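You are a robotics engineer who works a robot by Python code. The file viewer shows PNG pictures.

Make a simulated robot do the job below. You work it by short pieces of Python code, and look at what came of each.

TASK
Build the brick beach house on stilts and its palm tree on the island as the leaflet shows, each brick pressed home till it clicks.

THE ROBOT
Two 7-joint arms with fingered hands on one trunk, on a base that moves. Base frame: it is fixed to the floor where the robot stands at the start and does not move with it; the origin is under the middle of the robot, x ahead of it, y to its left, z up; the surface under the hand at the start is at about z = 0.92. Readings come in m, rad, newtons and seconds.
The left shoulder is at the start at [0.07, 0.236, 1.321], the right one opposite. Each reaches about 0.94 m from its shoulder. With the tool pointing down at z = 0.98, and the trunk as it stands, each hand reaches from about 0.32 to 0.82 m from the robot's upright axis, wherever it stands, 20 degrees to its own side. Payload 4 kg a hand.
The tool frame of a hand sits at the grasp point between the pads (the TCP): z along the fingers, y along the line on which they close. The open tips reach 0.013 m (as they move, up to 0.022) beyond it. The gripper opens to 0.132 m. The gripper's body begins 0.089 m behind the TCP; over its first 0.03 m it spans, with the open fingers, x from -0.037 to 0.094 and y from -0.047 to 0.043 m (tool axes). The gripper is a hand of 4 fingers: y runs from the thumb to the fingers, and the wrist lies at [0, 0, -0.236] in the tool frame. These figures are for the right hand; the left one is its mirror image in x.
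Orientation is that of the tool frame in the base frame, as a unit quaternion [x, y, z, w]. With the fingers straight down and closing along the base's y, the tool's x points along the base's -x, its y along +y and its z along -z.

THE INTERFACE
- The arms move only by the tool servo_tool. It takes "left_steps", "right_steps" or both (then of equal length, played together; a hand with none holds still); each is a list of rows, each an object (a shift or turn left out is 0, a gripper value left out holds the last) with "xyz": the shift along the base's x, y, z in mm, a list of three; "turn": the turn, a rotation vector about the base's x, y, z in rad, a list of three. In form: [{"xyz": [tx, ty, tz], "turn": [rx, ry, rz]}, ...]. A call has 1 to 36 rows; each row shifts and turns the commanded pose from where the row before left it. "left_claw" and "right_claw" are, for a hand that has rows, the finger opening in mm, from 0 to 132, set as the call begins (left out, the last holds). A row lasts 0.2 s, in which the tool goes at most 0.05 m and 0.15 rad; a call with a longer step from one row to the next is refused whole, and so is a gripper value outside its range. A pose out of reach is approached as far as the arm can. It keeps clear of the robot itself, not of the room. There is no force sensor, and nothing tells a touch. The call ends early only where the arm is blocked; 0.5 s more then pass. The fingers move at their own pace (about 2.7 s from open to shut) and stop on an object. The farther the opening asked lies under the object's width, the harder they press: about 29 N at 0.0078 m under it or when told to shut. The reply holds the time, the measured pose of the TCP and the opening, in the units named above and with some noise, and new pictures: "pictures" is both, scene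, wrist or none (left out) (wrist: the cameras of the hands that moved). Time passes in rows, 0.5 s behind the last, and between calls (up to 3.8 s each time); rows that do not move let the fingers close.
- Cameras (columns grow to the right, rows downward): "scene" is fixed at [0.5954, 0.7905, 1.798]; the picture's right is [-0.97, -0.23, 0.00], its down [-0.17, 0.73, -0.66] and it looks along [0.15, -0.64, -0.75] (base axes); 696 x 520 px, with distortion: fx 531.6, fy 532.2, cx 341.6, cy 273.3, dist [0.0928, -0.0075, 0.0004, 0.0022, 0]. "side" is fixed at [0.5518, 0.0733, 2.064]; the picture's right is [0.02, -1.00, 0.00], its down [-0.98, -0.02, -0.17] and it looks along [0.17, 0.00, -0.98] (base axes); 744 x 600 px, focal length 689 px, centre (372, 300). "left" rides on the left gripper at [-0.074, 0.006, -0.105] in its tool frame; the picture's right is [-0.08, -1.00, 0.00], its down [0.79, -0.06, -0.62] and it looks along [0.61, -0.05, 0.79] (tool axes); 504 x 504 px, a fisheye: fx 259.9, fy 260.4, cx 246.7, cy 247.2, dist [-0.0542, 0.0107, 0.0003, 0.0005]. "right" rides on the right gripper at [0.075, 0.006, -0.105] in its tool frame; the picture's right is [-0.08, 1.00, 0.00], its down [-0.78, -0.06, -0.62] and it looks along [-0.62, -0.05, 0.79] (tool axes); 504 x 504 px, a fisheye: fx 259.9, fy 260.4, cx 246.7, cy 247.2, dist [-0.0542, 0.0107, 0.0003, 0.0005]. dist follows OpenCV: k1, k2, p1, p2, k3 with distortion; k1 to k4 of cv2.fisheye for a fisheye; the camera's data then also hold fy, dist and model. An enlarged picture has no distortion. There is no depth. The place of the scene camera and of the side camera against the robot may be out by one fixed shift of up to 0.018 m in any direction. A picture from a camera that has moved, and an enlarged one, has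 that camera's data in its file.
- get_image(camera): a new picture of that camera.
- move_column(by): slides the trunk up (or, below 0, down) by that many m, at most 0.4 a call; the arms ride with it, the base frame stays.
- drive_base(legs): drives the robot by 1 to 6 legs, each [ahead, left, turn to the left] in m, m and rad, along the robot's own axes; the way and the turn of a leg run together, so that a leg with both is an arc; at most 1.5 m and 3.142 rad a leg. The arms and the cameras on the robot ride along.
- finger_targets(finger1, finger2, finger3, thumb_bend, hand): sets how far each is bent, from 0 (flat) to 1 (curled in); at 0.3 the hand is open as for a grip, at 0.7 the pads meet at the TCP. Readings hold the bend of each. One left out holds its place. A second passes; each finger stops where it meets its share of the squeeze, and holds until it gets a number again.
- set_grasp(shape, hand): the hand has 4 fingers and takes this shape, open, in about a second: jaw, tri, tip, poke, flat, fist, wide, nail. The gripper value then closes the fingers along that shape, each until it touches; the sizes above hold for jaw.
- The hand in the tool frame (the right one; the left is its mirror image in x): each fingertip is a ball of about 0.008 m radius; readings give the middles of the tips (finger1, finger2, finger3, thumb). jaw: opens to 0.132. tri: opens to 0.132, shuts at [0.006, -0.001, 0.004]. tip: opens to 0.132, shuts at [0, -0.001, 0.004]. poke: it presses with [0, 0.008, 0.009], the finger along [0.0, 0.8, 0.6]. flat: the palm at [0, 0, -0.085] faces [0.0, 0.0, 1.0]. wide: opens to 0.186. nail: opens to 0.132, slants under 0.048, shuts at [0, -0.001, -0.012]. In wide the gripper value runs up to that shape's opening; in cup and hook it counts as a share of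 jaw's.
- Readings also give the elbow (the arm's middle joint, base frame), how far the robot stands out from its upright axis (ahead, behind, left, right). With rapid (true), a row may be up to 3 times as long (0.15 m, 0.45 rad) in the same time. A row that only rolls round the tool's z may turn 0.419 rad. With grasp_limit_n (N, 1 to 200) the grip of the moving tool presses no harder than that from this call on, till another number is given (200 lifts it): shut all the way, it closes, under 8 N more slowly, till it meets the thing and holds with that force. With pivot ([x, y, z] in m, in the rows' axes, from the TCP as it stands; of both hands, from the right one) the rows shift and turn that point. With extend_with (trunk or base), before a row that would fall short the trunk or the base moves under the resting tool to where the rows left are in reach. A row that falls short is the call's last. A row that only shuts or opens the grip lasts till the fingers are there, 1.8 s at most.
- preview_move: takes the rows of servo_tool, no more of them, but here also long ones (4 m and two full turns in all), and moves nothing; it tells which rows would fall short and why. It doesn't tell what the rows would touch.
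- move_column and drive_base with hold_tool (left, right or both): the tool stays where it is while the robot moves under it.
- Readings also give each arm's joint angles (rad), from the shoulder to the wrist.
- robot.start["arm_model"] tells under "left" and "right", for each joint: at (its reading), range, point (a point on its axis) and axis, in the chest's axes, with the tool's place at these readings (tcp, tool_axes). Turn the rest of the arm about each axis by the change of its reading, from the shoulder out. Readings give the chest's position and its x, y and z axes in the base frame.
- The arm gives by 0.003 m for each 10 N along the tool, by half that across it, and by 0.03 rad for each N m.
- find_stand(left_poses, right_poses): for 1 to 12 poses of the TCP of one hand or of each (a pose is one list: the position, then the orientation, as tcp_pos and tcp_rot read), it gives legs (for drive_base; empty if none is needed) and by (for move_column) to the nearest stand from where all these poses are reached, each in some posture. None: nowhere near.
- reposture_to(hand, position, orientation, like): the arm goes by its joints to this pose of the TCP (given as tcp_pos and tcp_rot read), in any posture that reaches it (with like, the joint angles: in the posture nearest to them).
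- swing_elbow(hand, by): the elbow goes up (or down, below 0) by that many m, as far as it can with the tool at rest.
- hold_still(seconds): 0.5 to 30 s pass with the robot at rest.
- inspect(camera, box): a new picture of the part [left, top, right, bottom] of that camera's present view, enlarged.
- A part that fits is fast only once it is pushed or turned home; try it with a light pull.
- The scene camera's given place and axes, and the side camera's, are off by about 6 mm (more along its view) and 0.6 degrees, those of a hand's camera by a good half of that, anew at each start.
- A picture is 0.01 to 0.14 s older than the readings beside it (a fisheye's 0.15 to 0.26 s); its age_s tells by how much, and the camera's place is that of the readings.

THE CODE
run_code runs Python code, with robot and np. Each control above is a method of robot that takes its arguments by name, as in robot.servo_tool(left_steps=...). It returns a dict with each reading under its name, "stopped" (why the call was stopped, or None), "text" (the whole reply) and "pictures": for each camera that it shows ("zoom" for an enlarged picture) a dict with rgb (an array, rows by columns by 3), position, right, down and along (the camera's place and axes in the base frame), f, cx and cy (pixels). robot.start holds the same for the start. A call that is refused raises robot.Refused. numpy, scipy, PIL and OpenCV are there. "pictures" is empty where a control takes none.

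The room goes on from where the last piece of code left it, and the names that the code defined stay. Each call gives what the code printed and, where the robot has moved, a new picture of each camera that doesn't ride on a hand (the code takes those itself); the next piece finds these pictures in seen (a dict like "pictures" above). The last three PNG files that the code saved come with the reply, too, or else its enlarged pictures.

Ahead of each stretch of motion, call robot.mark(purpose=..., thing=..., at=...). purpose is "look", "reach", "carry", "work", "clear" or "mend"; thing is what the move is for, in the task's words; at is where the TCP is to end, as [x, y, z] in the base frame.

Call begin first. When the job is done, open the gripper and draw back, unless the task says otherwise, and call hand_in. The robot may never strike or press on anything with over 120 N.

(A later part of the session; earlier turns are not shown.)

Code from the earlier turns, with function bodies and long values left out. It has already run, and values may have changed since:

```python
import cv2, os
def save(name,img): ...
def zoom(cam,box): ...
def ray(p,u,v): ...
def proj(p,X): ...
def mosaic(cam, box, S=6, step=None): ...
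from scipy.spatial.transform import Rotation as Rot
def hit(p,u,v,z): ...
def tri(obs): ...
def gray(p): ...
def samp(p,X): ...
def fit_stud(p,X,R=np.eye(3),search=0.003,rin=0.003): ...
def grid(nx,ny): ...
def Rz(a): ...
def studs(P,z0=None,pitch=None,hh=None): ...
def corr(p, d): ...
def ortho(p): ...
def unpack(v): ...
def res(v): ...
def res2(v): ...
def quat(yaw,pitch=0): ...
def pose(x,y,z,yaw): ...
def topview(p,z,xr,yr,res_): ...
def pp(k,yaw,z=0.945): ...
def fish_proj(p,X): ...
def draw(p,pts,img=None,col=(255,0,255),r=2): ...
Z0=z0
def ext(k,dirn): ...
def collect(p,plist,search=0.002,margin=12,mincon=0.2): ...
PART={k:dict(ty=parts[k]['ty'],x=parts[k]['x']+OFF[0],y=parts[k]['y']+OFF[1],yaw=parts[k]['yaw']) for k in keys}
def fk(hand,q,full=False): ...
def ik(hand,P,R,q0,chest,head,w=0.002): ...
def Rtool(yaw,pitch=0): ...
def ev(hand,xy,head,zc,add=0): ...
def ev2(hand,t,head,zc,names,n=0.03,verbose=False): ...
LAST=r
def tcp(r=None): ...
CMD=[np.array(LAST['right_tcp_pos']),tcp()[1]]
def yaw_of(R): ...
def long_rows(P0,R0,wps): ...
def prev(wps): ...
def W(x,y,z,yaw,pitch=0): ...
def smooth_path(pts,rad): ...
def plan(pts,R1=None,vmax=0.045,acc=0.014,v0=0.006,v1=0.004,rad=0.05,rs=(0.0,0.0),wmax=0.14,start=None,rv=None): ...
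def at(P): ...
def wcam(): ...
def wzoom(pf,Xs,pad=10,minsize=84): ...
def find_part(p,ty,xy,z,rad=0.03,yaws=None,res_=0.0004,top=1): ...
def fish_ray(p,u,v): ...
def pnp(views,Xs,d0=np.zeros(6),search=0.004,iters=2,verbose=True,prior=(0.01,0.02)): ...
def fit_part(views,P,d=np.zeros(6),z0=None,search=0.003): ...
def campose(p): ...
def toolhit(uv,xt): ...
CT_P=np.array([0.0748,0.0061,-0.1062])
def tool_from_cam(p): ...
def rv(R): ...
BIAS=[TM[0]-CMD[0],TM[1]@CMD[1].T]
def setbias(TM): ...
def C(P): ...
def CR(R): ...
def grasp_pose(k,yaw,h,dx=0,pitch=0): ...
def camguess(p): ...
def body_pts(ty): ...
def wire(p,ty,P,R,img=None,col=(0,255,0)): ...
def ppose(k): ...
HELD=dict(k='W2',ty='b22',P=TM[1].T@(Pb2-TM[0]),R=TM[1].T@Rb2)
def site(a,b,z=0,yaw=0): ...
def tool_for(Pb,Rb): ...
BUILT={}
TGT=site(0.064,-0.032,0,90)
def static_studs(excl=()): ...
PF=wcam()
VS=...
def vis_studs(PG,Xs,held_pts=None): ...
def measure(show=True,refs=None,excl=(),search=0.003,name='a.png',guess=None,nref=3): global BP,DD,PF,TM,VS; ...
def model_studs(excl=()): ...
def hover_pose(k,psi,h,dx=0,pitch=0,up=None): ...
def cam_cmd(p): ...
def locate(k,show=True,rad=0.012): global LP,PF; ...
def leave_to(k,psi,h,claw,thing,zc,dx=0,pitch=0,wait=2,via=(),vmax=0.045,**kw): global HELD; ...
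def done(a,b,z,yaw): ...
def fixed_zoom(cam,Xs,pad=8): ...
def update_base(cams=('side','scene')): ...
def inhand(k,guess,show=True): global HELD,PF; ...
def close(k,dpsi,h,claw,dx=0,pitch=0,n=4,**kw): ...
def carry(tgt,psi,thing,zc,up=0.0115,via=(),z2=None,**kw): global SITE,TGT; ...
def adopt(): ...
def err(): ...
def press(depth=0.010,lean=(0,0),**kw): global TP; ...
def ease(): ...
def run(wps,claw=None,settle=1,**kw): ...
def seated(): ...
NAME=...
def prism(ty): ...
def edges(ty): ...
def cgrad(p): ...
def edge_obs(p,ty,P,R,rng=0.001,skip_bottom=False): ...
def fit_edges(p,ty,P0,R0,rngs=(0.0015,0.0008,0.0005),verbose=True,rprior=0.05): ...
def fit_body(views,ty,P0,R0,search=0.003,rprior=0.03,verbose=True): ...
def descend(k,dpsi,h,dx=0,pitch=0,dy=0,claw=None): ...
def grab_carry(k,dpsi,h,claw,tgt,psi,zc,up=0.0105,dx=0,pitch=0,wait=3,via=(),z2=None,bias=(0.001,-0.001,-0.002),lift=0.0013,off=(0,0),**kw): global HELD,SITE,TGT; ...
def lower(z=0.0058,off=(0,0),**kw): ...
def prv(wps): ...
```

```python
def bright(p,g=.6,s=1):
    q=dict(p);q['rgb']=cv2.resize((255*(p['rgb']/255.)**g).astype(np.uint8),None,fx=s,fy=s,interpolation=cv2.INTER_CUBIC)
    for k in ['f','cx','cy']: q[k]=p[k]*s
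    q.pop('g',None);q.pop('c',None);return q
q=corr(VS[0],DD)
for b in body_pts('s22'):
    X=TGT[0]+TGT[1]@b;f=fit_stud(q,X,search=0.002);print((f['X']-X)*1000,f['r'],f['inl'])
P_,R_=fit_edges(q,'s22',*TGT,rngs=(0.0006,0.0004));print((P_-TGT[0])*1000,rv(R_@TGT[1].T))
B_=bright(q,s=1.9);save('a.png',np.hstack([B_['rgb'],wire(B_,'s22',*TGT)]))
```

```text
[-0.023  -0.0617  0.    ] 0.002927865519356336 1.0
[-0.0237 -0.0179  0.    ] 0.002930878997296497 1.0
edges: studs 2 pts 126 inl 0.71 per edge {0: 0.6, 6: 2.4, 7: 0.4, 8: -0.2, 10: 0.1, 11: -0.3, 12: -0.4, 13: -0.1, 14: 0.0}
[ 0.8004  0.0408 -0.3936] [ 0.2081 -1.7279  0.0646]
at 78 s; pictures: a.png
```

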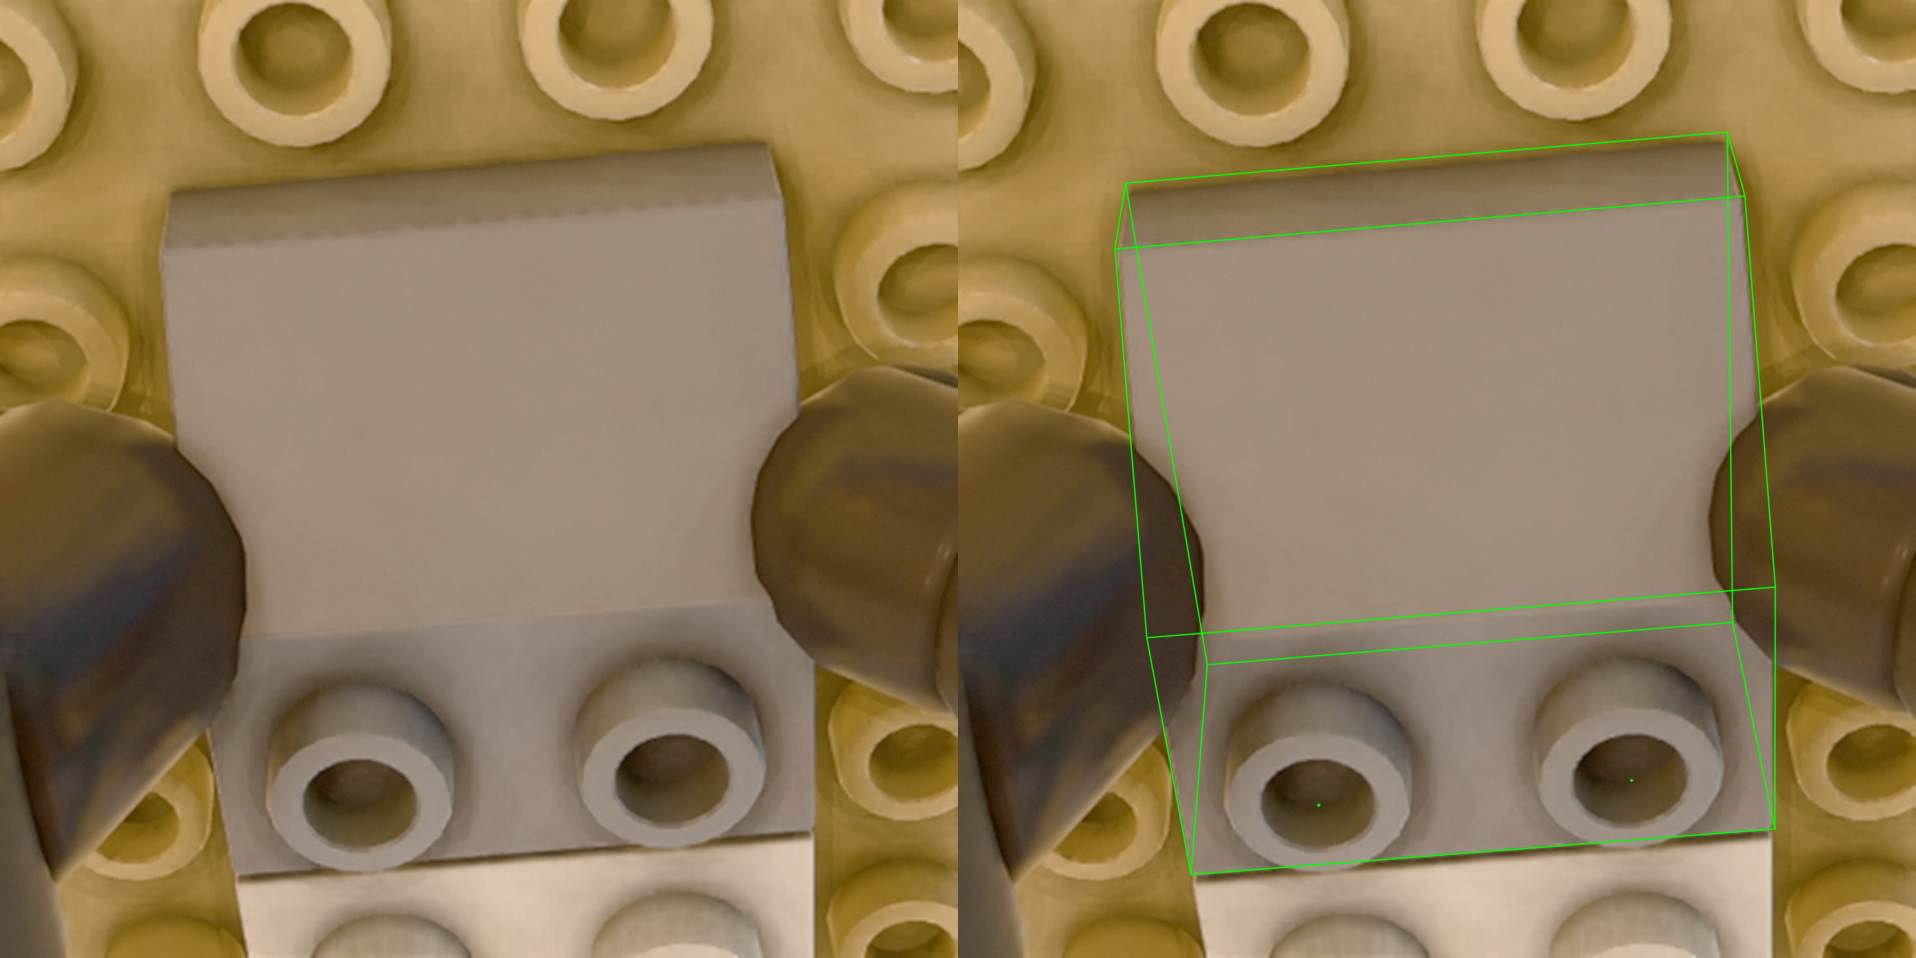

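```python
ease();done(*SITE)
BIAS[0]=np.array([0.001,-0.0015,-0.002])
NAME='first grey deck plate'
leave_to('D1',PART['D1']['yaw']+np.pi/2,0.008,108,NAME,0.075,z2=Z0+0.06,v1=0.003)
locate('D1');update_base(('side',));print(LAST['right_fingertips'])
def show_model(cam='scene',ks=None,name='b.png',s=2):
    ks=ks or list(BUILT)
    pts=np.vstack([edges(BUILT[k][0]).reshape(-1,3)@site(*BUILT[k][1:])[1].T+site(*BUILT[k][1:])[0] for k in ks])
    p=fixed_zoom(cam,pts,pad=5);d,O=pnp([p],model_studs(),np.zeros(6),search=0.003,prior=(0.003,0.002))
    q=corr(p,d);B_=bright(q,.7,s);im=B_['rgb'].copy()
    for k in ks: im=wire(B_,BUILT[k][0],*site(*BUILT[k][1:]),img=im)
    return q,B_['rgb'],im
q,i1,i2=show_model(s=1.4);save('b.png',np.hstack([i1,i2]))
```

```text
t=79.1 rows 3   meas-cmd mm [-0.4 -2.5  1.2] deg [ 0.17 -0.11  0.01] w 0.0284 tips [0.0001, 0.0222, 0.0034] [0.0007, -0.0212, 0.0022]
t=84.1 rows 14   meas-cmd mm [-0.1 -3.1  1.1] deg [ 0.36  0.16 -0.22] w 0.1075 tips [0.0008, 0.0623, 0.0049] [0.0001, -0.0651, 0.0028]
body n 18 rms px 0.08
D1 score 0.29 seen-map mm [-0.9  0.6 -2.6] yaw -0.07
base n 93 moved mm [-0.04 -1.63] deg 0.42 rms 0.1
[[0.0229, 0.1013, -0.0106], [0.0008, 0.0623, 0.0049], [-0.0227, 0.1022, -0.0128], [0.0001, -0.0651, 0.0028]]
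pnp n 84 d [-0.21  0.07 -0.11 -0.1  -0.14  0.01] rms 0.04
at 84 s; pictures: scene, side, a.png, b.png
```

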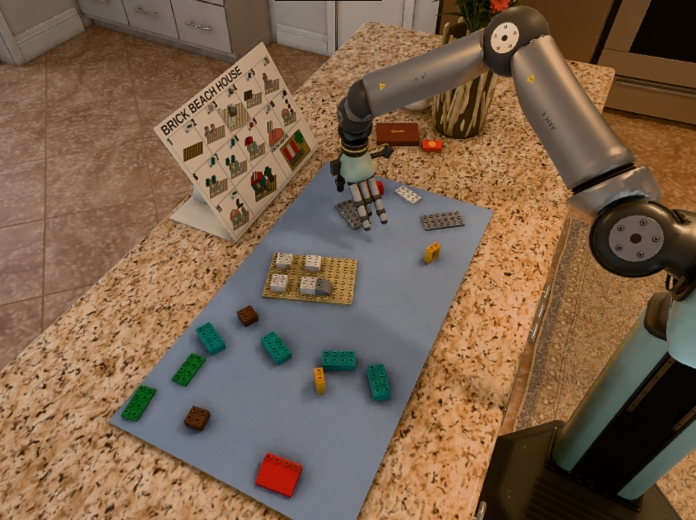

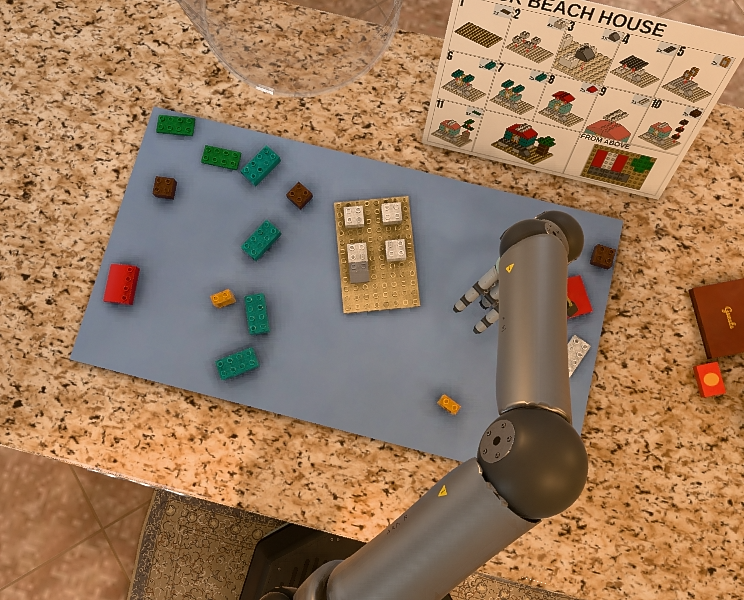

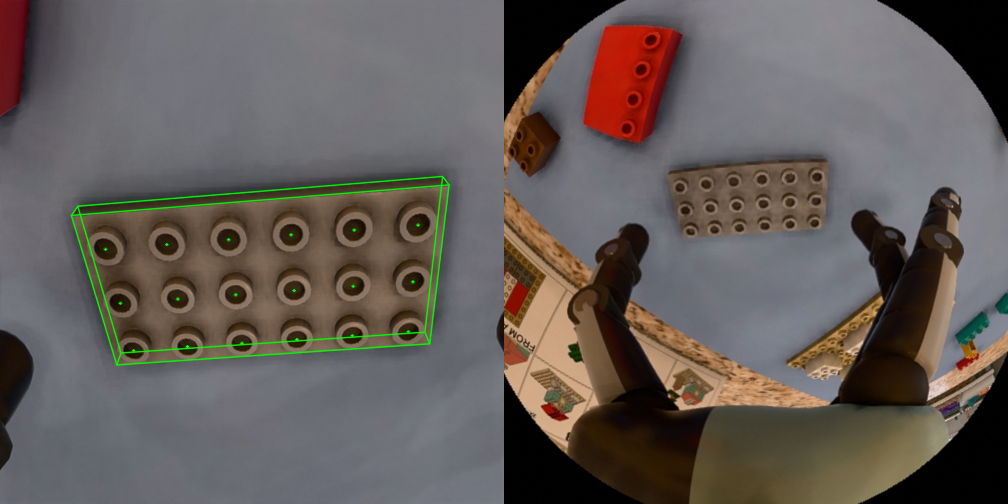

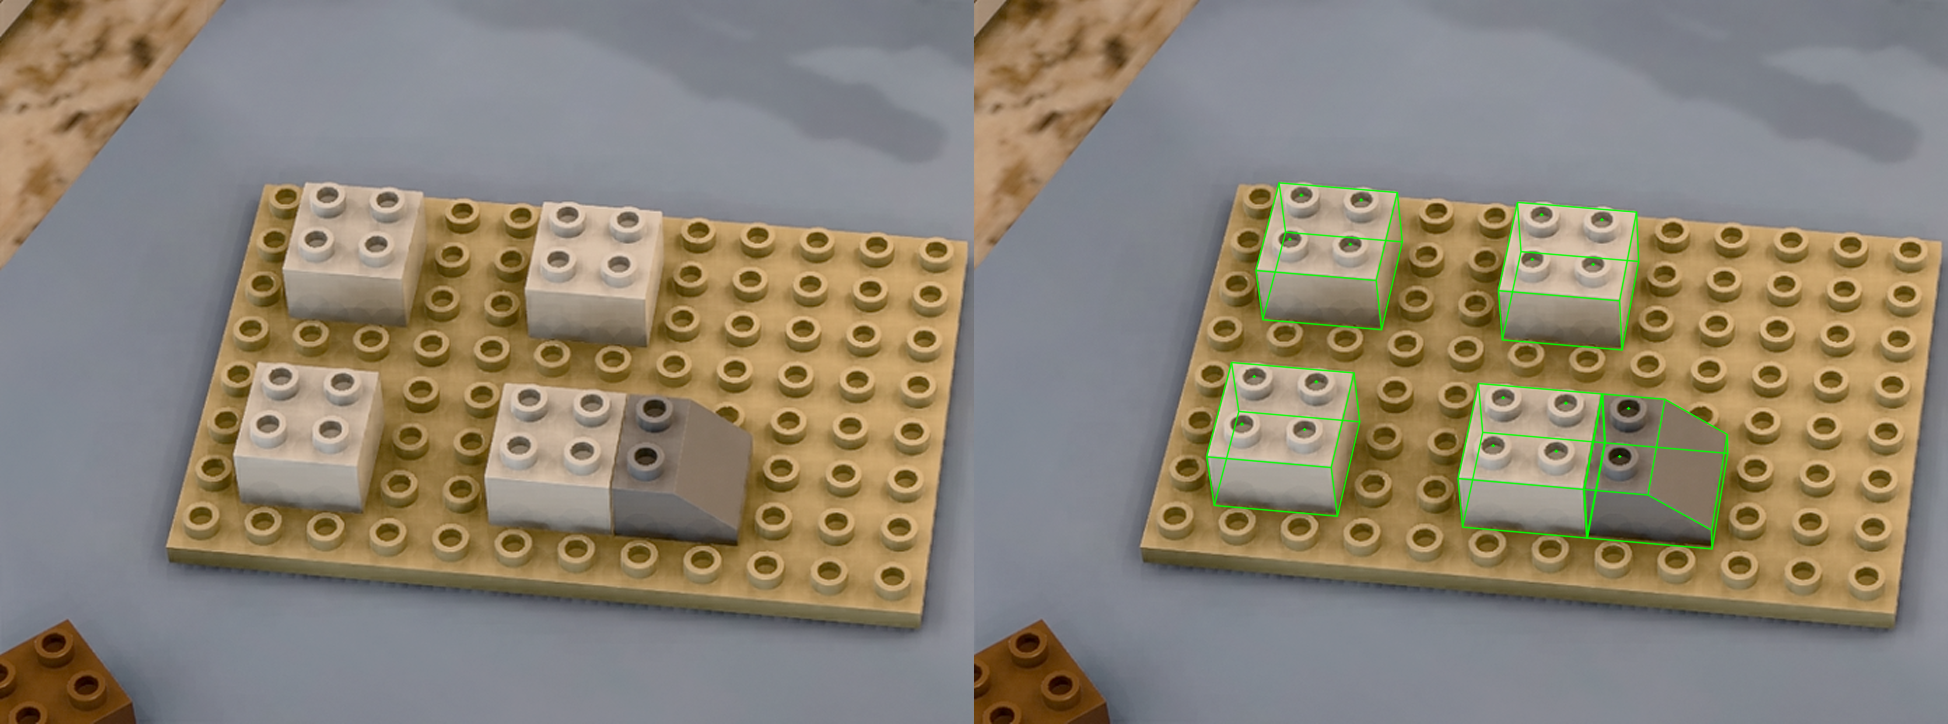

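```python
descend('D1',np.pi/2,0.0075)
G,_=grasp_pose('D1',PART['D1']['yaw']+np.pi/2,0.0075);print('corr',(C(G)-CMD[0])*1000)
Tm=tool_from_cam(LP);tips=Tm[0]+np.array(LAST['right_fingertips'])@Tm[1].T
ims=[]
for i in [3,1]:
    p=wzoom(PF,Pt_:=(tcp()[0]+tcp()[1]@np.array(LAST['right_fingertips'][i])));ims.append(bright(p)['rgb'])
ims.append(bright(fixed_zoom('scene',tips[[1,3]]))['rgb'][:504]);save('b.png',np.hstack(ims))
```

```text
t=85.1 rows 4   meas-cmd mm [ 0.5 -3.   1.9] deg [ 0.09 -0.02  0.08] w 0.1074 tips [0.0008, 0.0623, 0.0049] [0.0001, -0.0651, 0.0028]
body n 18 rms px 0.16
D1 score 0.28 seen-map mm [ 1.3 -1.   2. ] yaw -0.06
corr [ 1.3195 -1.0305  2.0259]
at 85 s; pictures: scene, side, a.png, b.png
```

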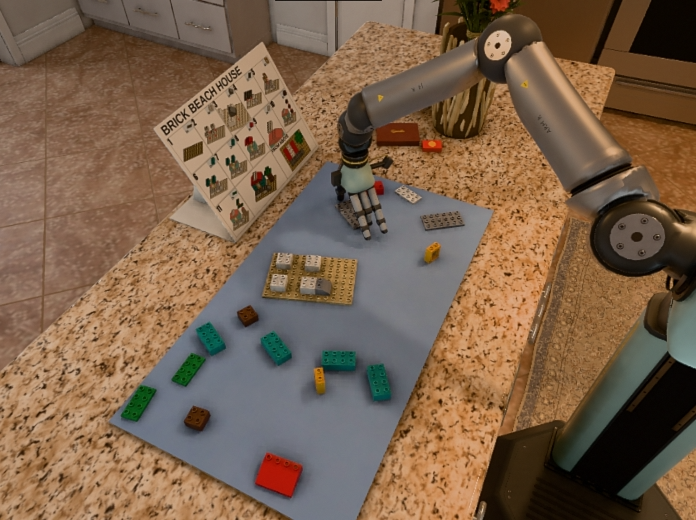

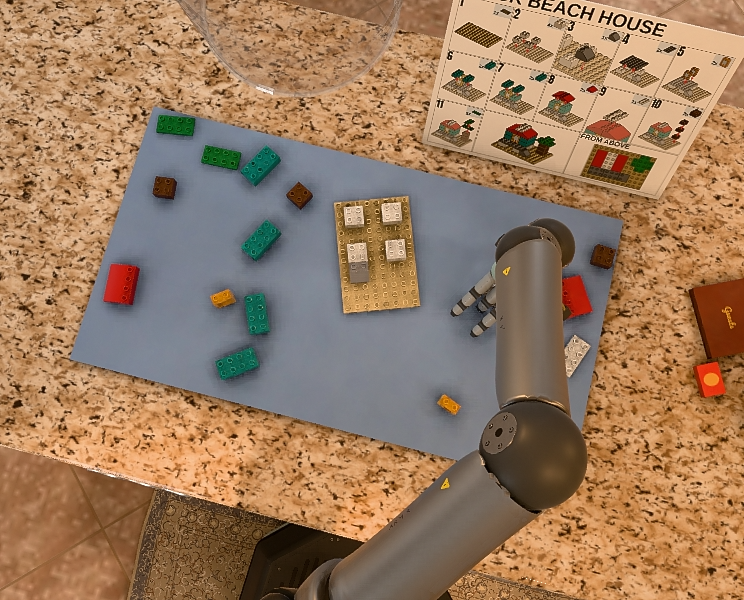

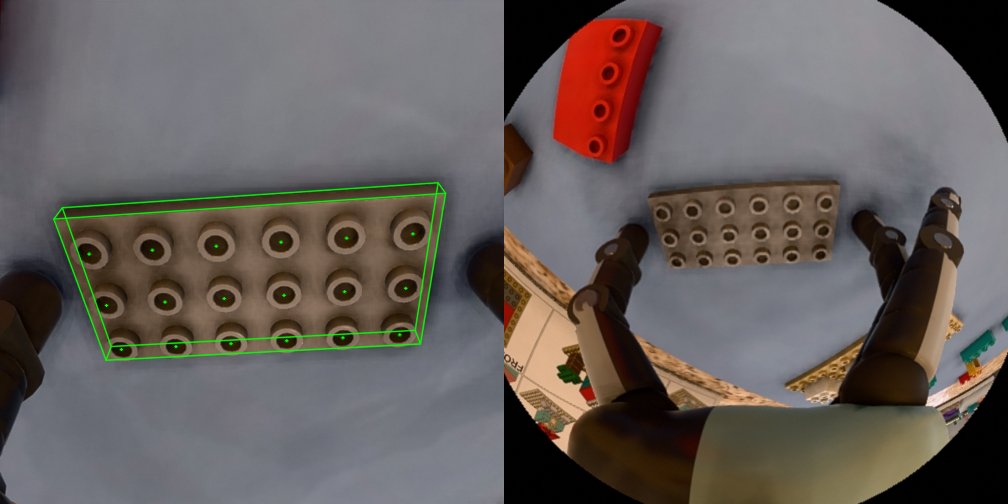

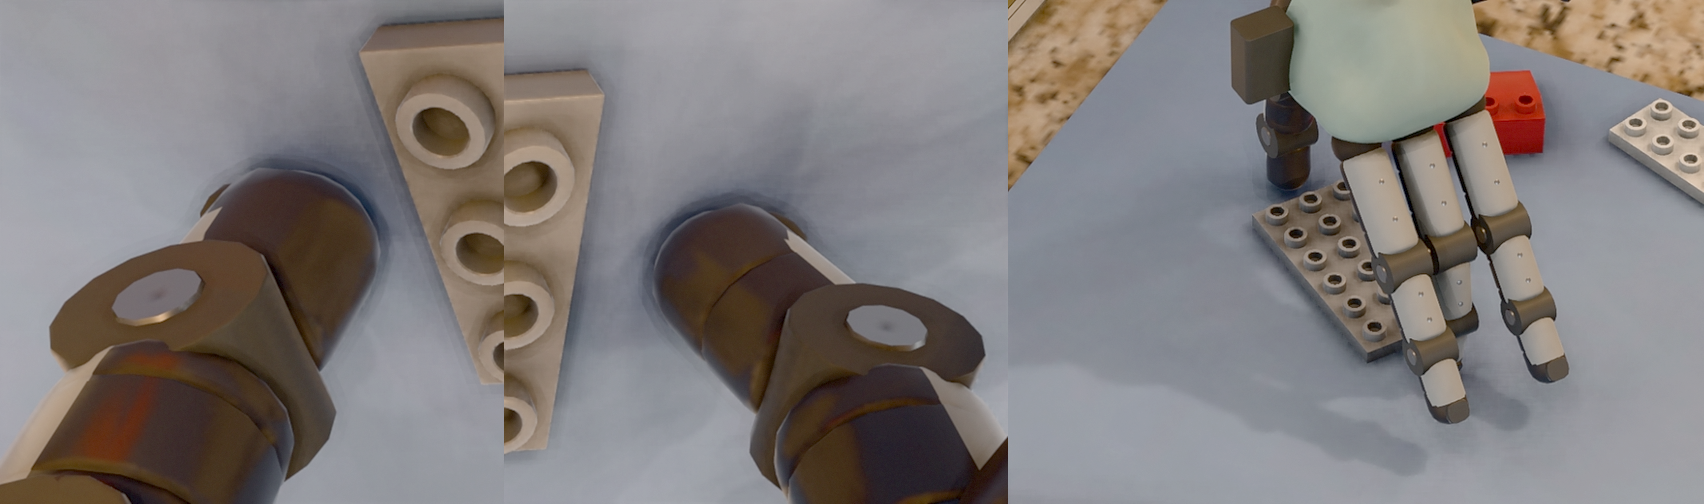

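```python
Pn=np.r_[C(G)[:2],CMD[0][2]-0.0005]
run([(Pn,CMD[1])]*4,claw=85)
inhand('D1',ppose('D1'));print(LAST['right_fingertips'],LAST['right_bend'])
ims=[bright(wzoom(PF,tcp()[0]+tcp()[1]@np.array(LAST['right_fingertips'][i])))['rgb'] for i in [3,1]];save('b.png',np.hstack(ims))
```

```text
t=86.6 rows 5   meas-cmd mm [-3.1 -2.8  6.8] deg [-0.05 -0.32 -0.03] w 0.076 tips [-0.0007, 0.0461, 0.0053] [0.0005, -0.0476, 0.0035]
body n 16 rms px 0.17
in tool [-2.9  0.5 15.3] moved [ 1.3  2.9 -5.4] [ 0.2 -0.1  0.1]
[[0.0224, 0.0898, -0.002], [-0.0007, 0.0461, 0.0053], [-0.0233, 0.0887, -0.0024], [0.0005, -0.0476, 0.0035]] [0.14, 0.47, 0.15, 0.47]
at 87 s; pictures: scene, side, g.png, b.png
```

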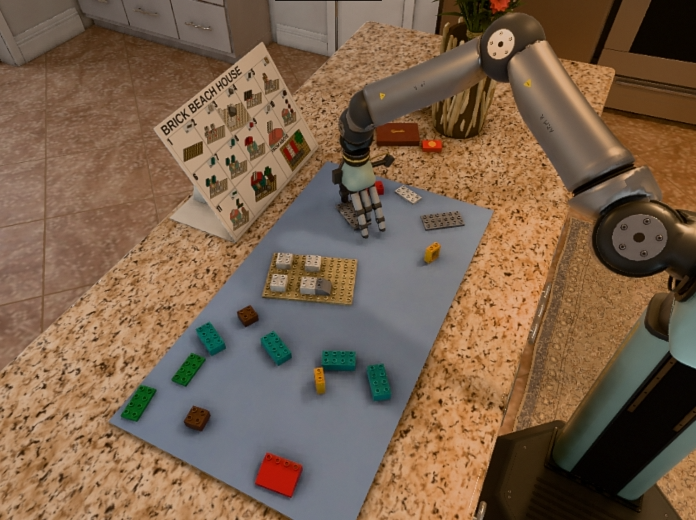

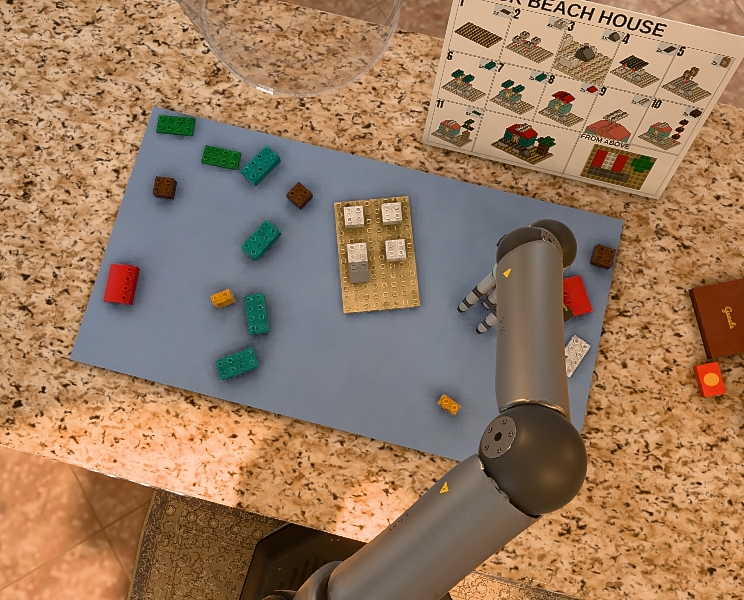

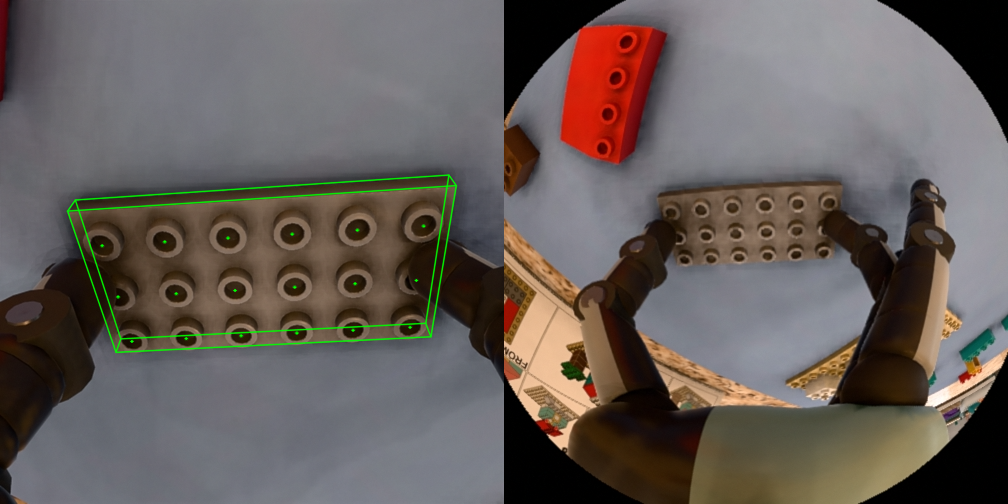

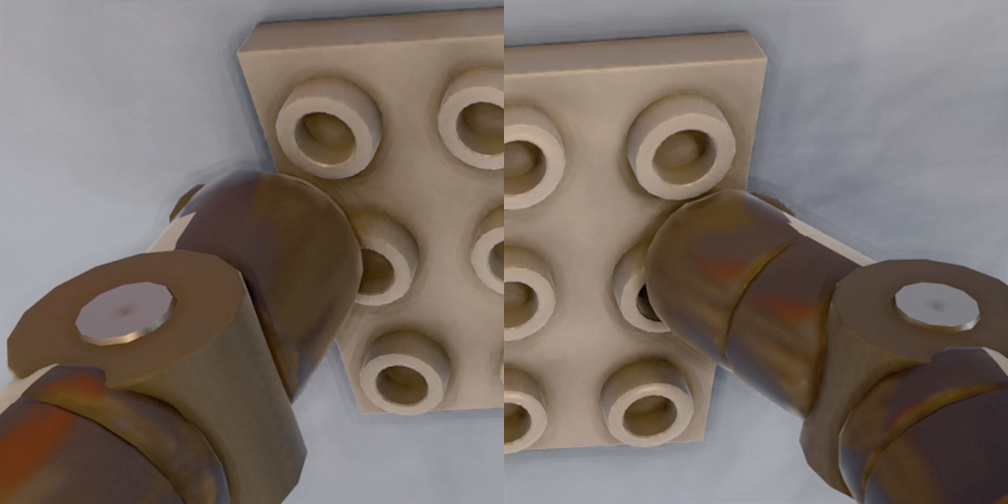

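```python
dC=np.array([-0.0022,-0.0002,0.0029])
CT_P=CT_P+dC
Rn=BIAS[1]@CMD[1];BIAS[0]=BIAS[0]-Rn@dC
PINCH=np.array([0,-0.001,0.0045])
G,GR=grasp_pose('D1',PART['D1']['yaw']+np.pi/2,0.0075);print((C(G)-CMD[0])*1000)
robot.mark(purpose='mend',thing=NAME,at=at(C(G)))
P0=CMD[0].copy();Pg=C(G)
run([(P0+[0,0,0.005],CMD[1]),(np.r_[Pg[:2],P0[2]+0.0075],CMD[1]),(np.r_[Pg[:2],P0[2]+0.0075],CMD[1]),(np.r_[Pg[:2],P0[2]+0.006],CMD[1]),(Pg+[0,0,0.002],CMD[1]),(Pg,CMD[1])],claw=104)
locate('D1');G,GR=grasp_pose('D1',PART['D1']['yaw']+np.pi/2,0.0075);print('corr',(C(G)-CMD[0])*1000, LAST['right_fingertips'])
```

```text
[ 1.7574  1.3394 -0.8737]
t=88.5 rows 7   meas-cmd mm [ 1.2 -0.8  2.5] deg [ 0.09 -0.02  0.18] w 0.105 tips [0.0003, 0.0627, 0.0044] [0.0002, -0.0622, 0.0041]
body n 18 rms px 0.16
D1 score 0.3 seen-map mm [ 1.5  3.4 -0.7] yaw -0.67
corr [ 1.5304  3.3738 -0.6792] [[0.0231, 0.0992, -0.009], [0.0003, 0.0627, 0.0044], [-0.0226, 0.0978, -0.0088], [0.0002, -0.0622, 0.0041]]
at 88 s; pictures: scene, side, a.png
```

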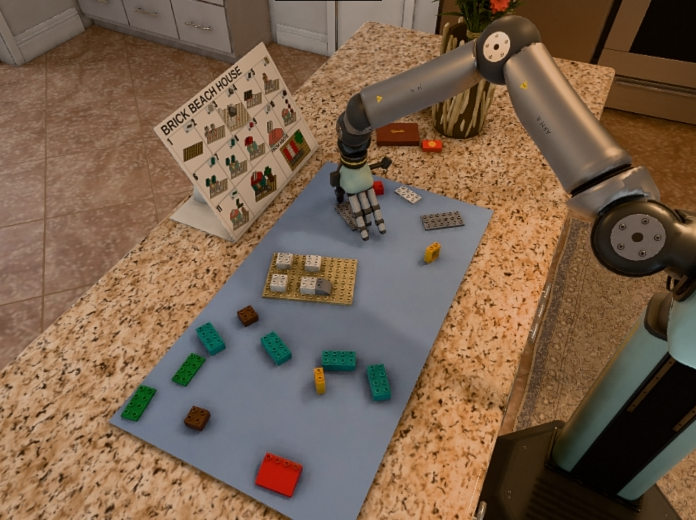

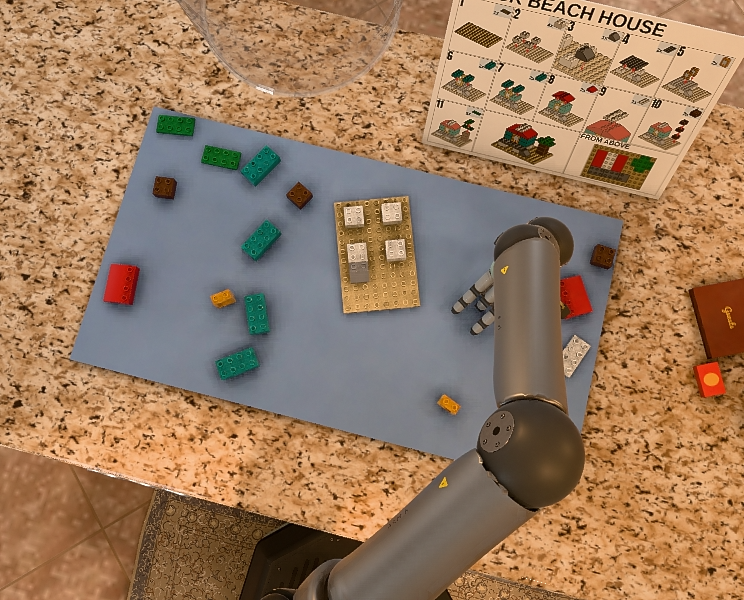

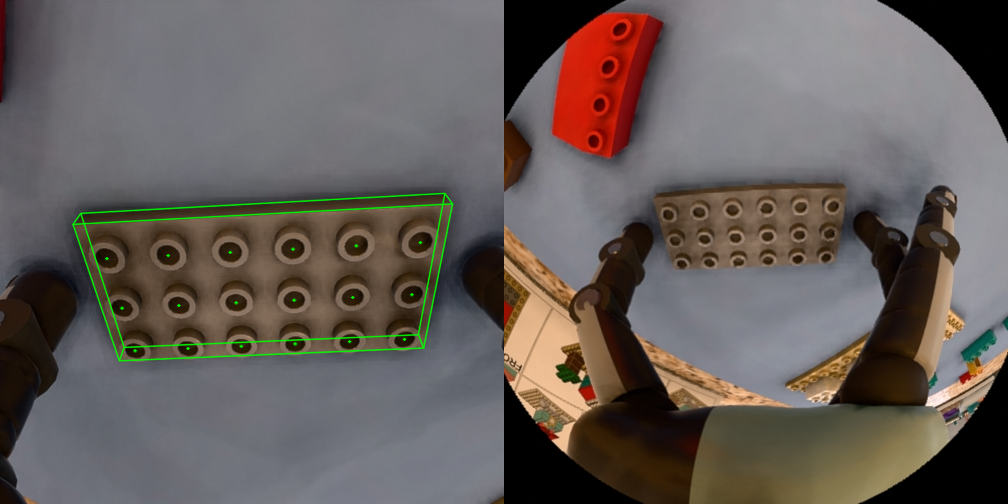

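```python
Pn=np.r_[C(G)[:2],CMD[0][2]]
run([(Pn+[0,0,0.0015],CR(GR)),(Pn,CR(GR))],settle=0)
run([(Pn+[0,0,-0.0003],CMD[1])]*5,claw=80,grasp_limit_n=5)
inhand('D1',ppose('D1'));print(LAST['right_fingertips'],LAST['right_bend'])
ims=[bright(wzoom(PF,tcp()[0]+tcp()[1]@np.array(LAST['right_fingertips'][i])))['rgb'] for i in [3,1]];save('b.png',np.hstack(ims))
```

```text
t=89.4 rows 2   meas-cmd mm [-2.5 -1.6  2.8] deg [0.25 0.27 0.17] w 0.1038 tips [0.0001, 0.0594, 0.0054] [0.0002, -0.0622, 0.0041]
t=91.1 rows 6   meas-cmd mm [ 0.5 -1.6  2.4] deg [0.25 0.27 0.03] w 0.0913 tips [0.0, 0.0538, 0.006] [-0.0006, -0.0551, 0.0048]
body n 18 rms px 0.18
in tool [-0.9 -0.5 13.5] moved [ 0.3  1.  -1.1] [ 0.2 -0.3  0.2]
[[0.0231, 0.0867, -0.0001], [0.0, 0.0538, 0.006], [-0.0229, 0.089, -0.0027], [-0.0006, -0.0551, 0.0048]] [0.16, 0.42, 0.15, 0.43]
at 91 s; pictures: scene, side, g.png, b.png
```

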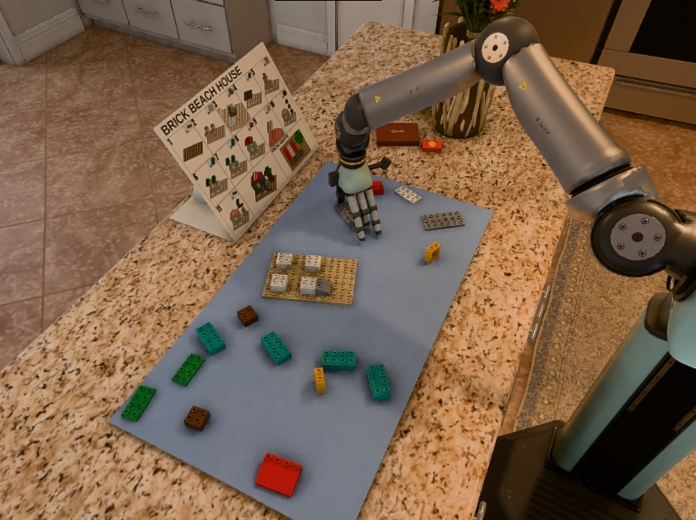

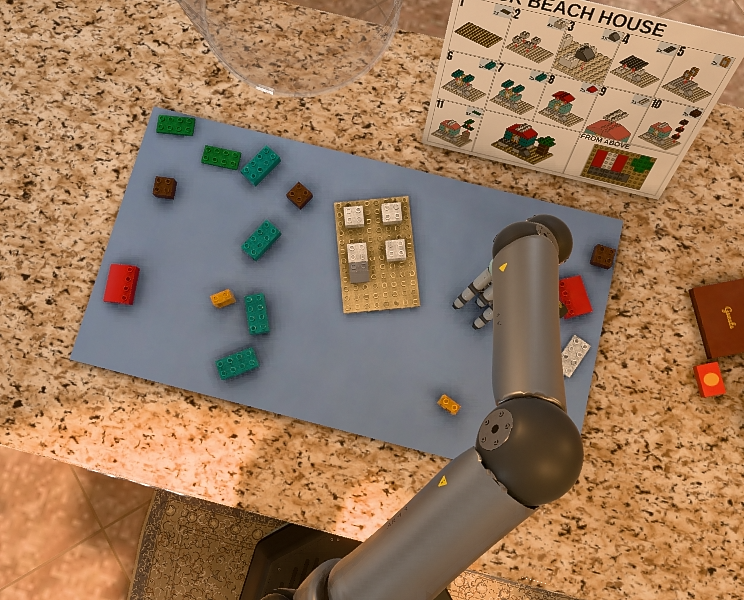

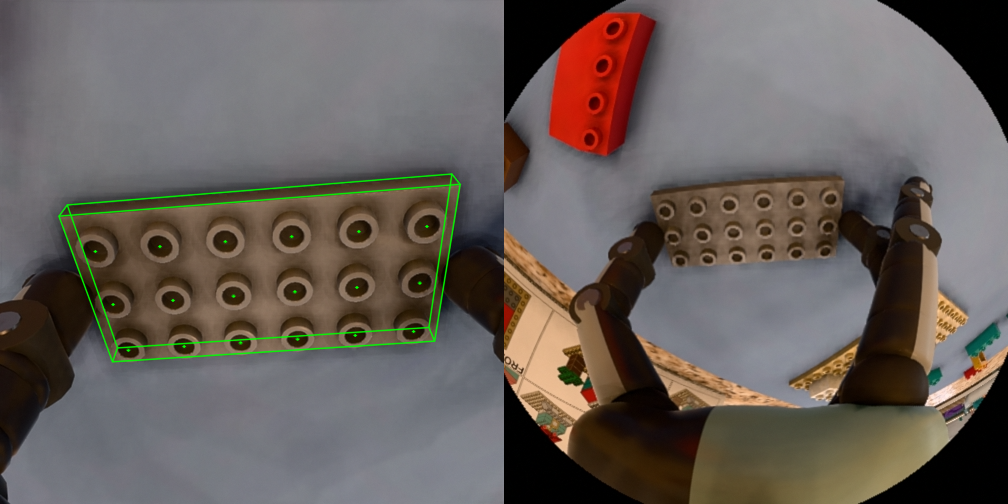

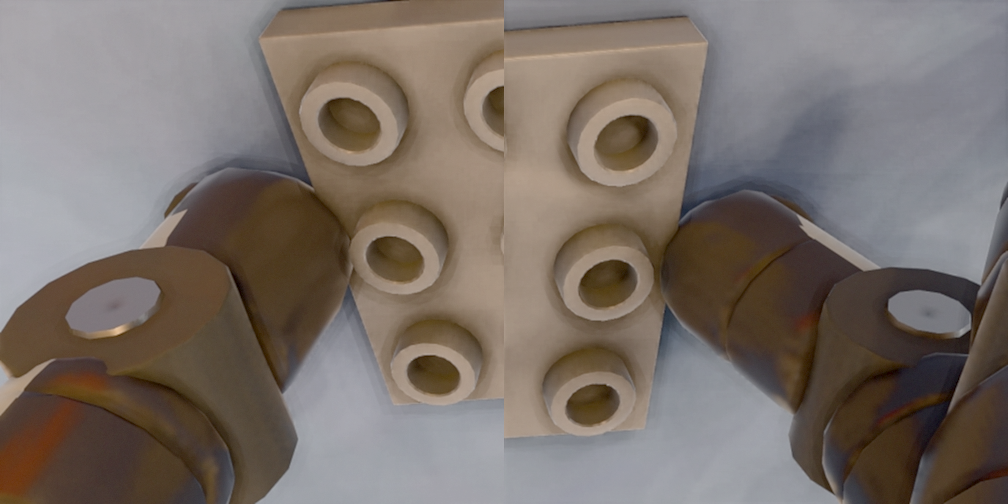

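```python
robot.mark(purpose='carry',thing=NAME,at=at(C(site(0.056,0,0.0192+0.0135)[0])))
H0=dict(HELD);P0=CMD[0].copy()
run([(P0+[0,0,z],CMD[1]) for z in [0.003,0.008,0.014]])
def held_guess():
    R=BIAS[1]@CMD[1];return CMD[0]+BIAS[0]+R@HELD['P'],R@HELD['R']
inhand('D1',held_guess());print(LAST['right_fingertips'],LAST['right_bend'])
```

```text
t=92.4 rows 4   meas-cmd mm [-0.1 -1.   0.5] deg [0.19 0.12 0.03] w 0.078 tips [0.0003, 0.0459, 0.0066] [0.0001, -0.0478, 0.0041]
Traceback (most recent call last):
  File "code55", line 6, in <module>
    inhand('D1',held_guess());print(LAST['right_fingertips'],LAST['right_bend'])
    ~~~~~~^^^^^^^^^^^^^^^^^^^
  File "code35", line 23, in inhand
    HELD=dict(k=k,ty=ty,P=Tm[1].T@(o_[0]-Tm[0]),R=Tm[1].T@o_[1])
                                   ~~^^^
TypeError: 'NoneType' object is not subscriptable
at 92 s; pictures: scene, side, g.png
```

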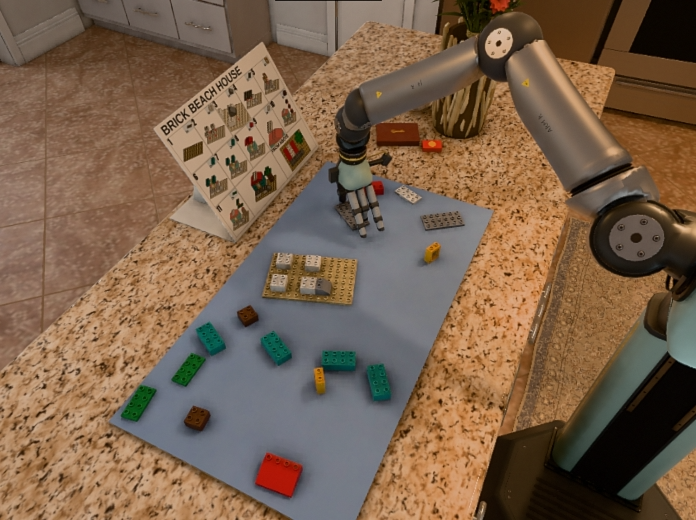

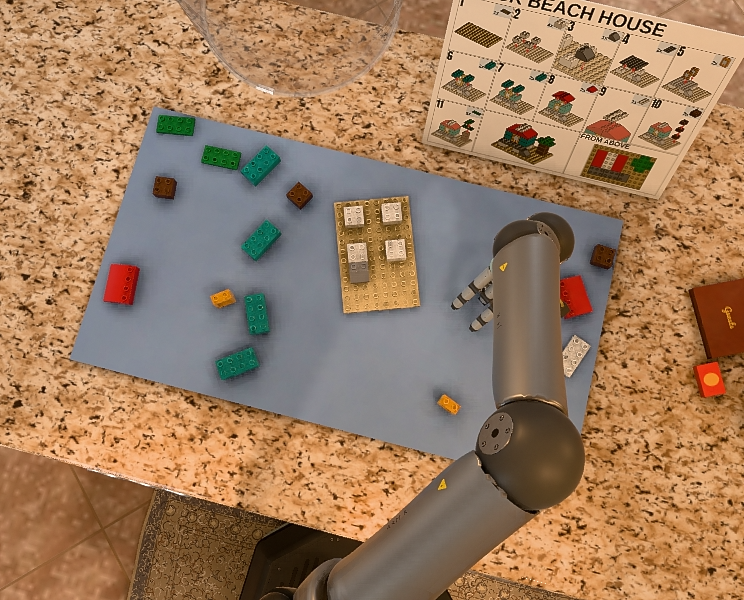

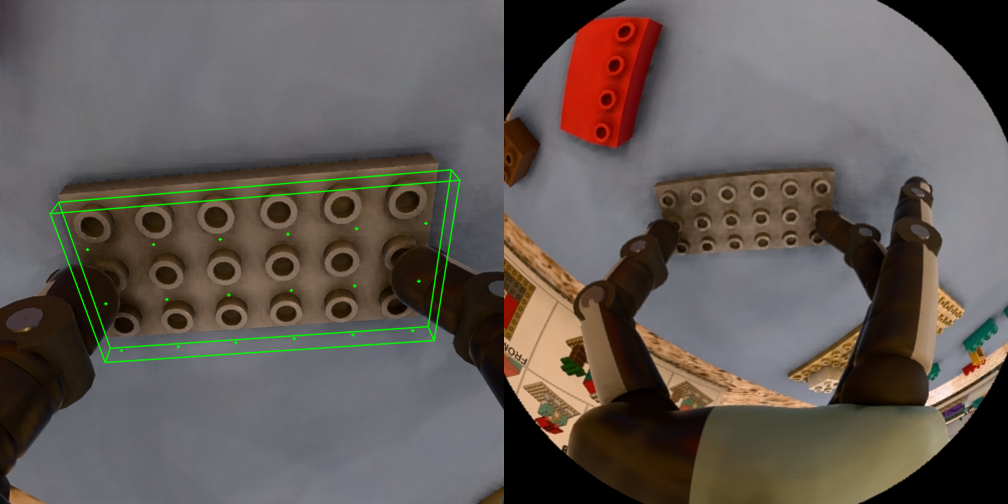

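```python
HELD=None
robot.mark(purpose='mend',thing=NAME,at=at(C(grasp_pose('D1',PART['D1']['yaw'],0.008)[0])))
locate('D1',show=False)
r=robot.set_grasp(shape='nail',hand='right');LAST=r;print(r['right_fingertips'],r['right_bend'],r['right_grip_width'])
G,GR=grasp_pose('D1',PART['D1']['yaw'],0.008)
P0=CMD[0].copy();P1=C(G)+[0,0,0.018]
n=6;rvv=Rot.from_matrix(CR(GR)@CMD[1].T).as_rotvec();fr=[0.1,0.3,0.55,0.78,0.93,1.0]
w=[(P0+(P1-P0)*f+[0,0,0.004*np.sin(np.pi*f)],Rot.from_rotvec(rvv*f).as_matrix()@CMD[1]) for f in fr]
try: run(w,claw=54,settle=3)
except robot.Refused as e:
    print(e);run([(P0+(P1-P0)*f,Rot.from_rotvec(rvv*f).as_matrix()@CMD[1]) for f in np.arange(1,13)/12],claw=54)
locate('D1');print(LAST['right_fingertips'],LAST['right_bend'])
def tipviews():
    return [bright(wzoom(PF,tcp()[0]+tcp()[1]@np.array(LAST['right_fingertips'][i]),minsize=110))['rgb'] for i in [3,1]]
save('b.png',np.hstack(tipviews()+[bright(fixed_zoom('scene',[CMD[0]]))['rgb'][:504]]))
```

```text
body n 15 rms px 0.19
D1 score 0.27 seen-map mm [ 1.2 -0.5  1.8] yaw 0.31
[[0.0227, 0.1021, -0.0111], [0.0005, 0.0721, 0.0064], [-0.0229, 0.0998, -0.0106], [0.0005, -0.0728, 0.0042]] [0.01, 0.31, 0.03, 0.32] 0.131
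row 2 steps farther than a row can; nothing moved
t=96.1 rows 13   meas-cmd mm [ 0.3 -1.1  1.5] deg [-0.05 -0.05 -0.36] w 0.0536 tips [0.0003, 0.0346, -0.0076] [-0.0001, -0.0361, -0.0089]
body n 18 rms px 0.1
D1 score 0.3 seen-map mm [-1.5 -1.7 -0.7] yaw -1.84
[[0.0234, 0.1034, -0.0127], [0.0003, 0.0346, -0.0076], [-0.0227, 0.1022, -0.012], [-0.0001, -0.0361, -0.0089]] [0.01, 0.56, 0.02, 0.42]
at 96 s; pictures: scene, side, a.png, b.png
```

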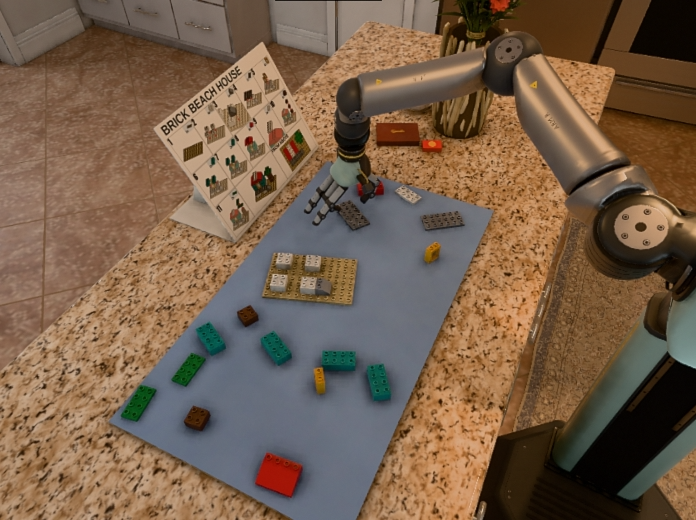

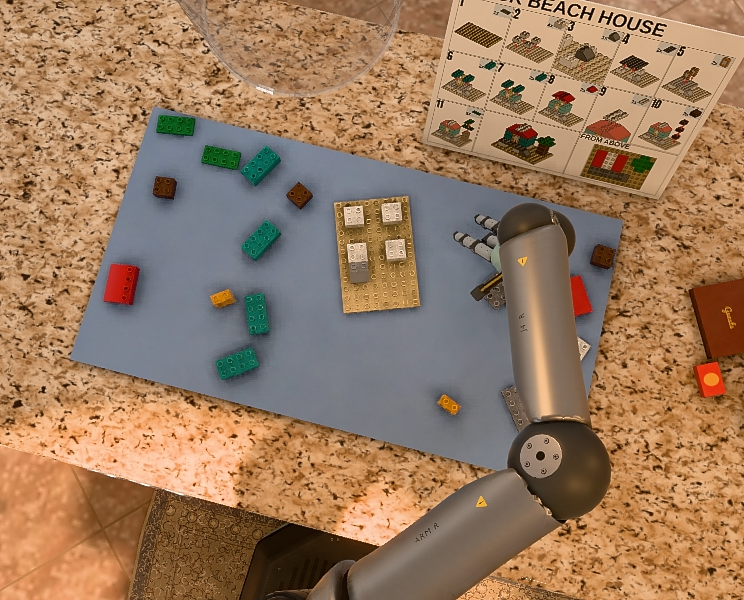

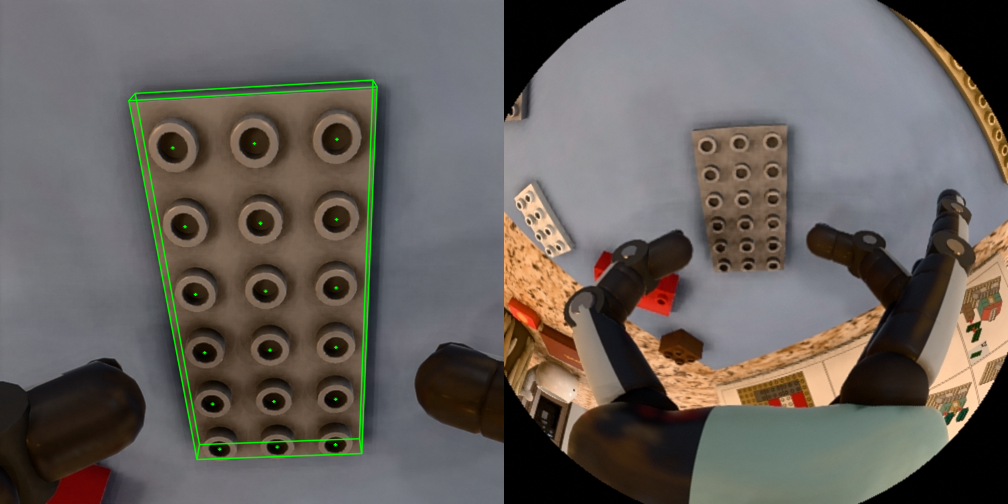

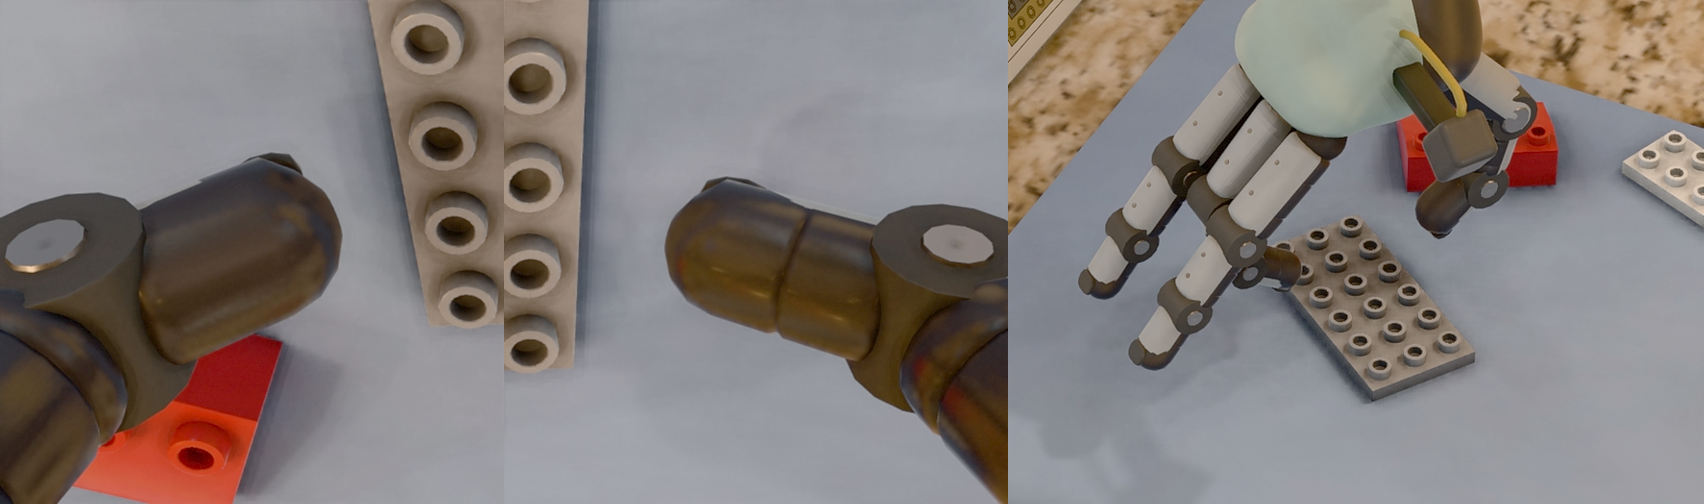

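```python
PINCH_TIP=np.array([0,-0.001,0.0045]);PINCH=np.array([0,-0.0008,-0.008])
robot.mark(purpose='reach',thing=NAME,at=at(C(grasp_pose('D1',PART['D1']['yaw'],0.0085)[0])))
descend('D1',0,0.0085)
G,GR=grasp_pose('D1',PART['D1']['yaw'],0.0085);print('corr',(C(G)-CMD[0])*1000, LAST['right_fingertips'])
save('b.png',np.hstack(tipviews()+[bright(fixed_zoom('scene',[CMD[0]]))['rgb'][:504]]))
```

```text
t=97.3 rows 5   meas-cmd mm [ 0.1 -1.4  3.8] deg [-0.29  0.06  0.13] w 0.0532 tips [0.0003, 0.0346, -0.0076] [-0.0001, -0.0373, -0.0093]
body n 18 rms px 0.16
D1 score 0.3 seen-map mm [ 0.   0.4 -1. ] yaw 1.79
corr [ 0.0216  0.4636 -0.9951] [[0.023, 0.1021, -0.0117], [0.0003, 0.0346, -0.0076], [-0.0227, 0.1022, -0.012], [-0.0001, -0.0373, -0.0093]]
at 97 s; pictures: scene, side, a.png, b.png
```

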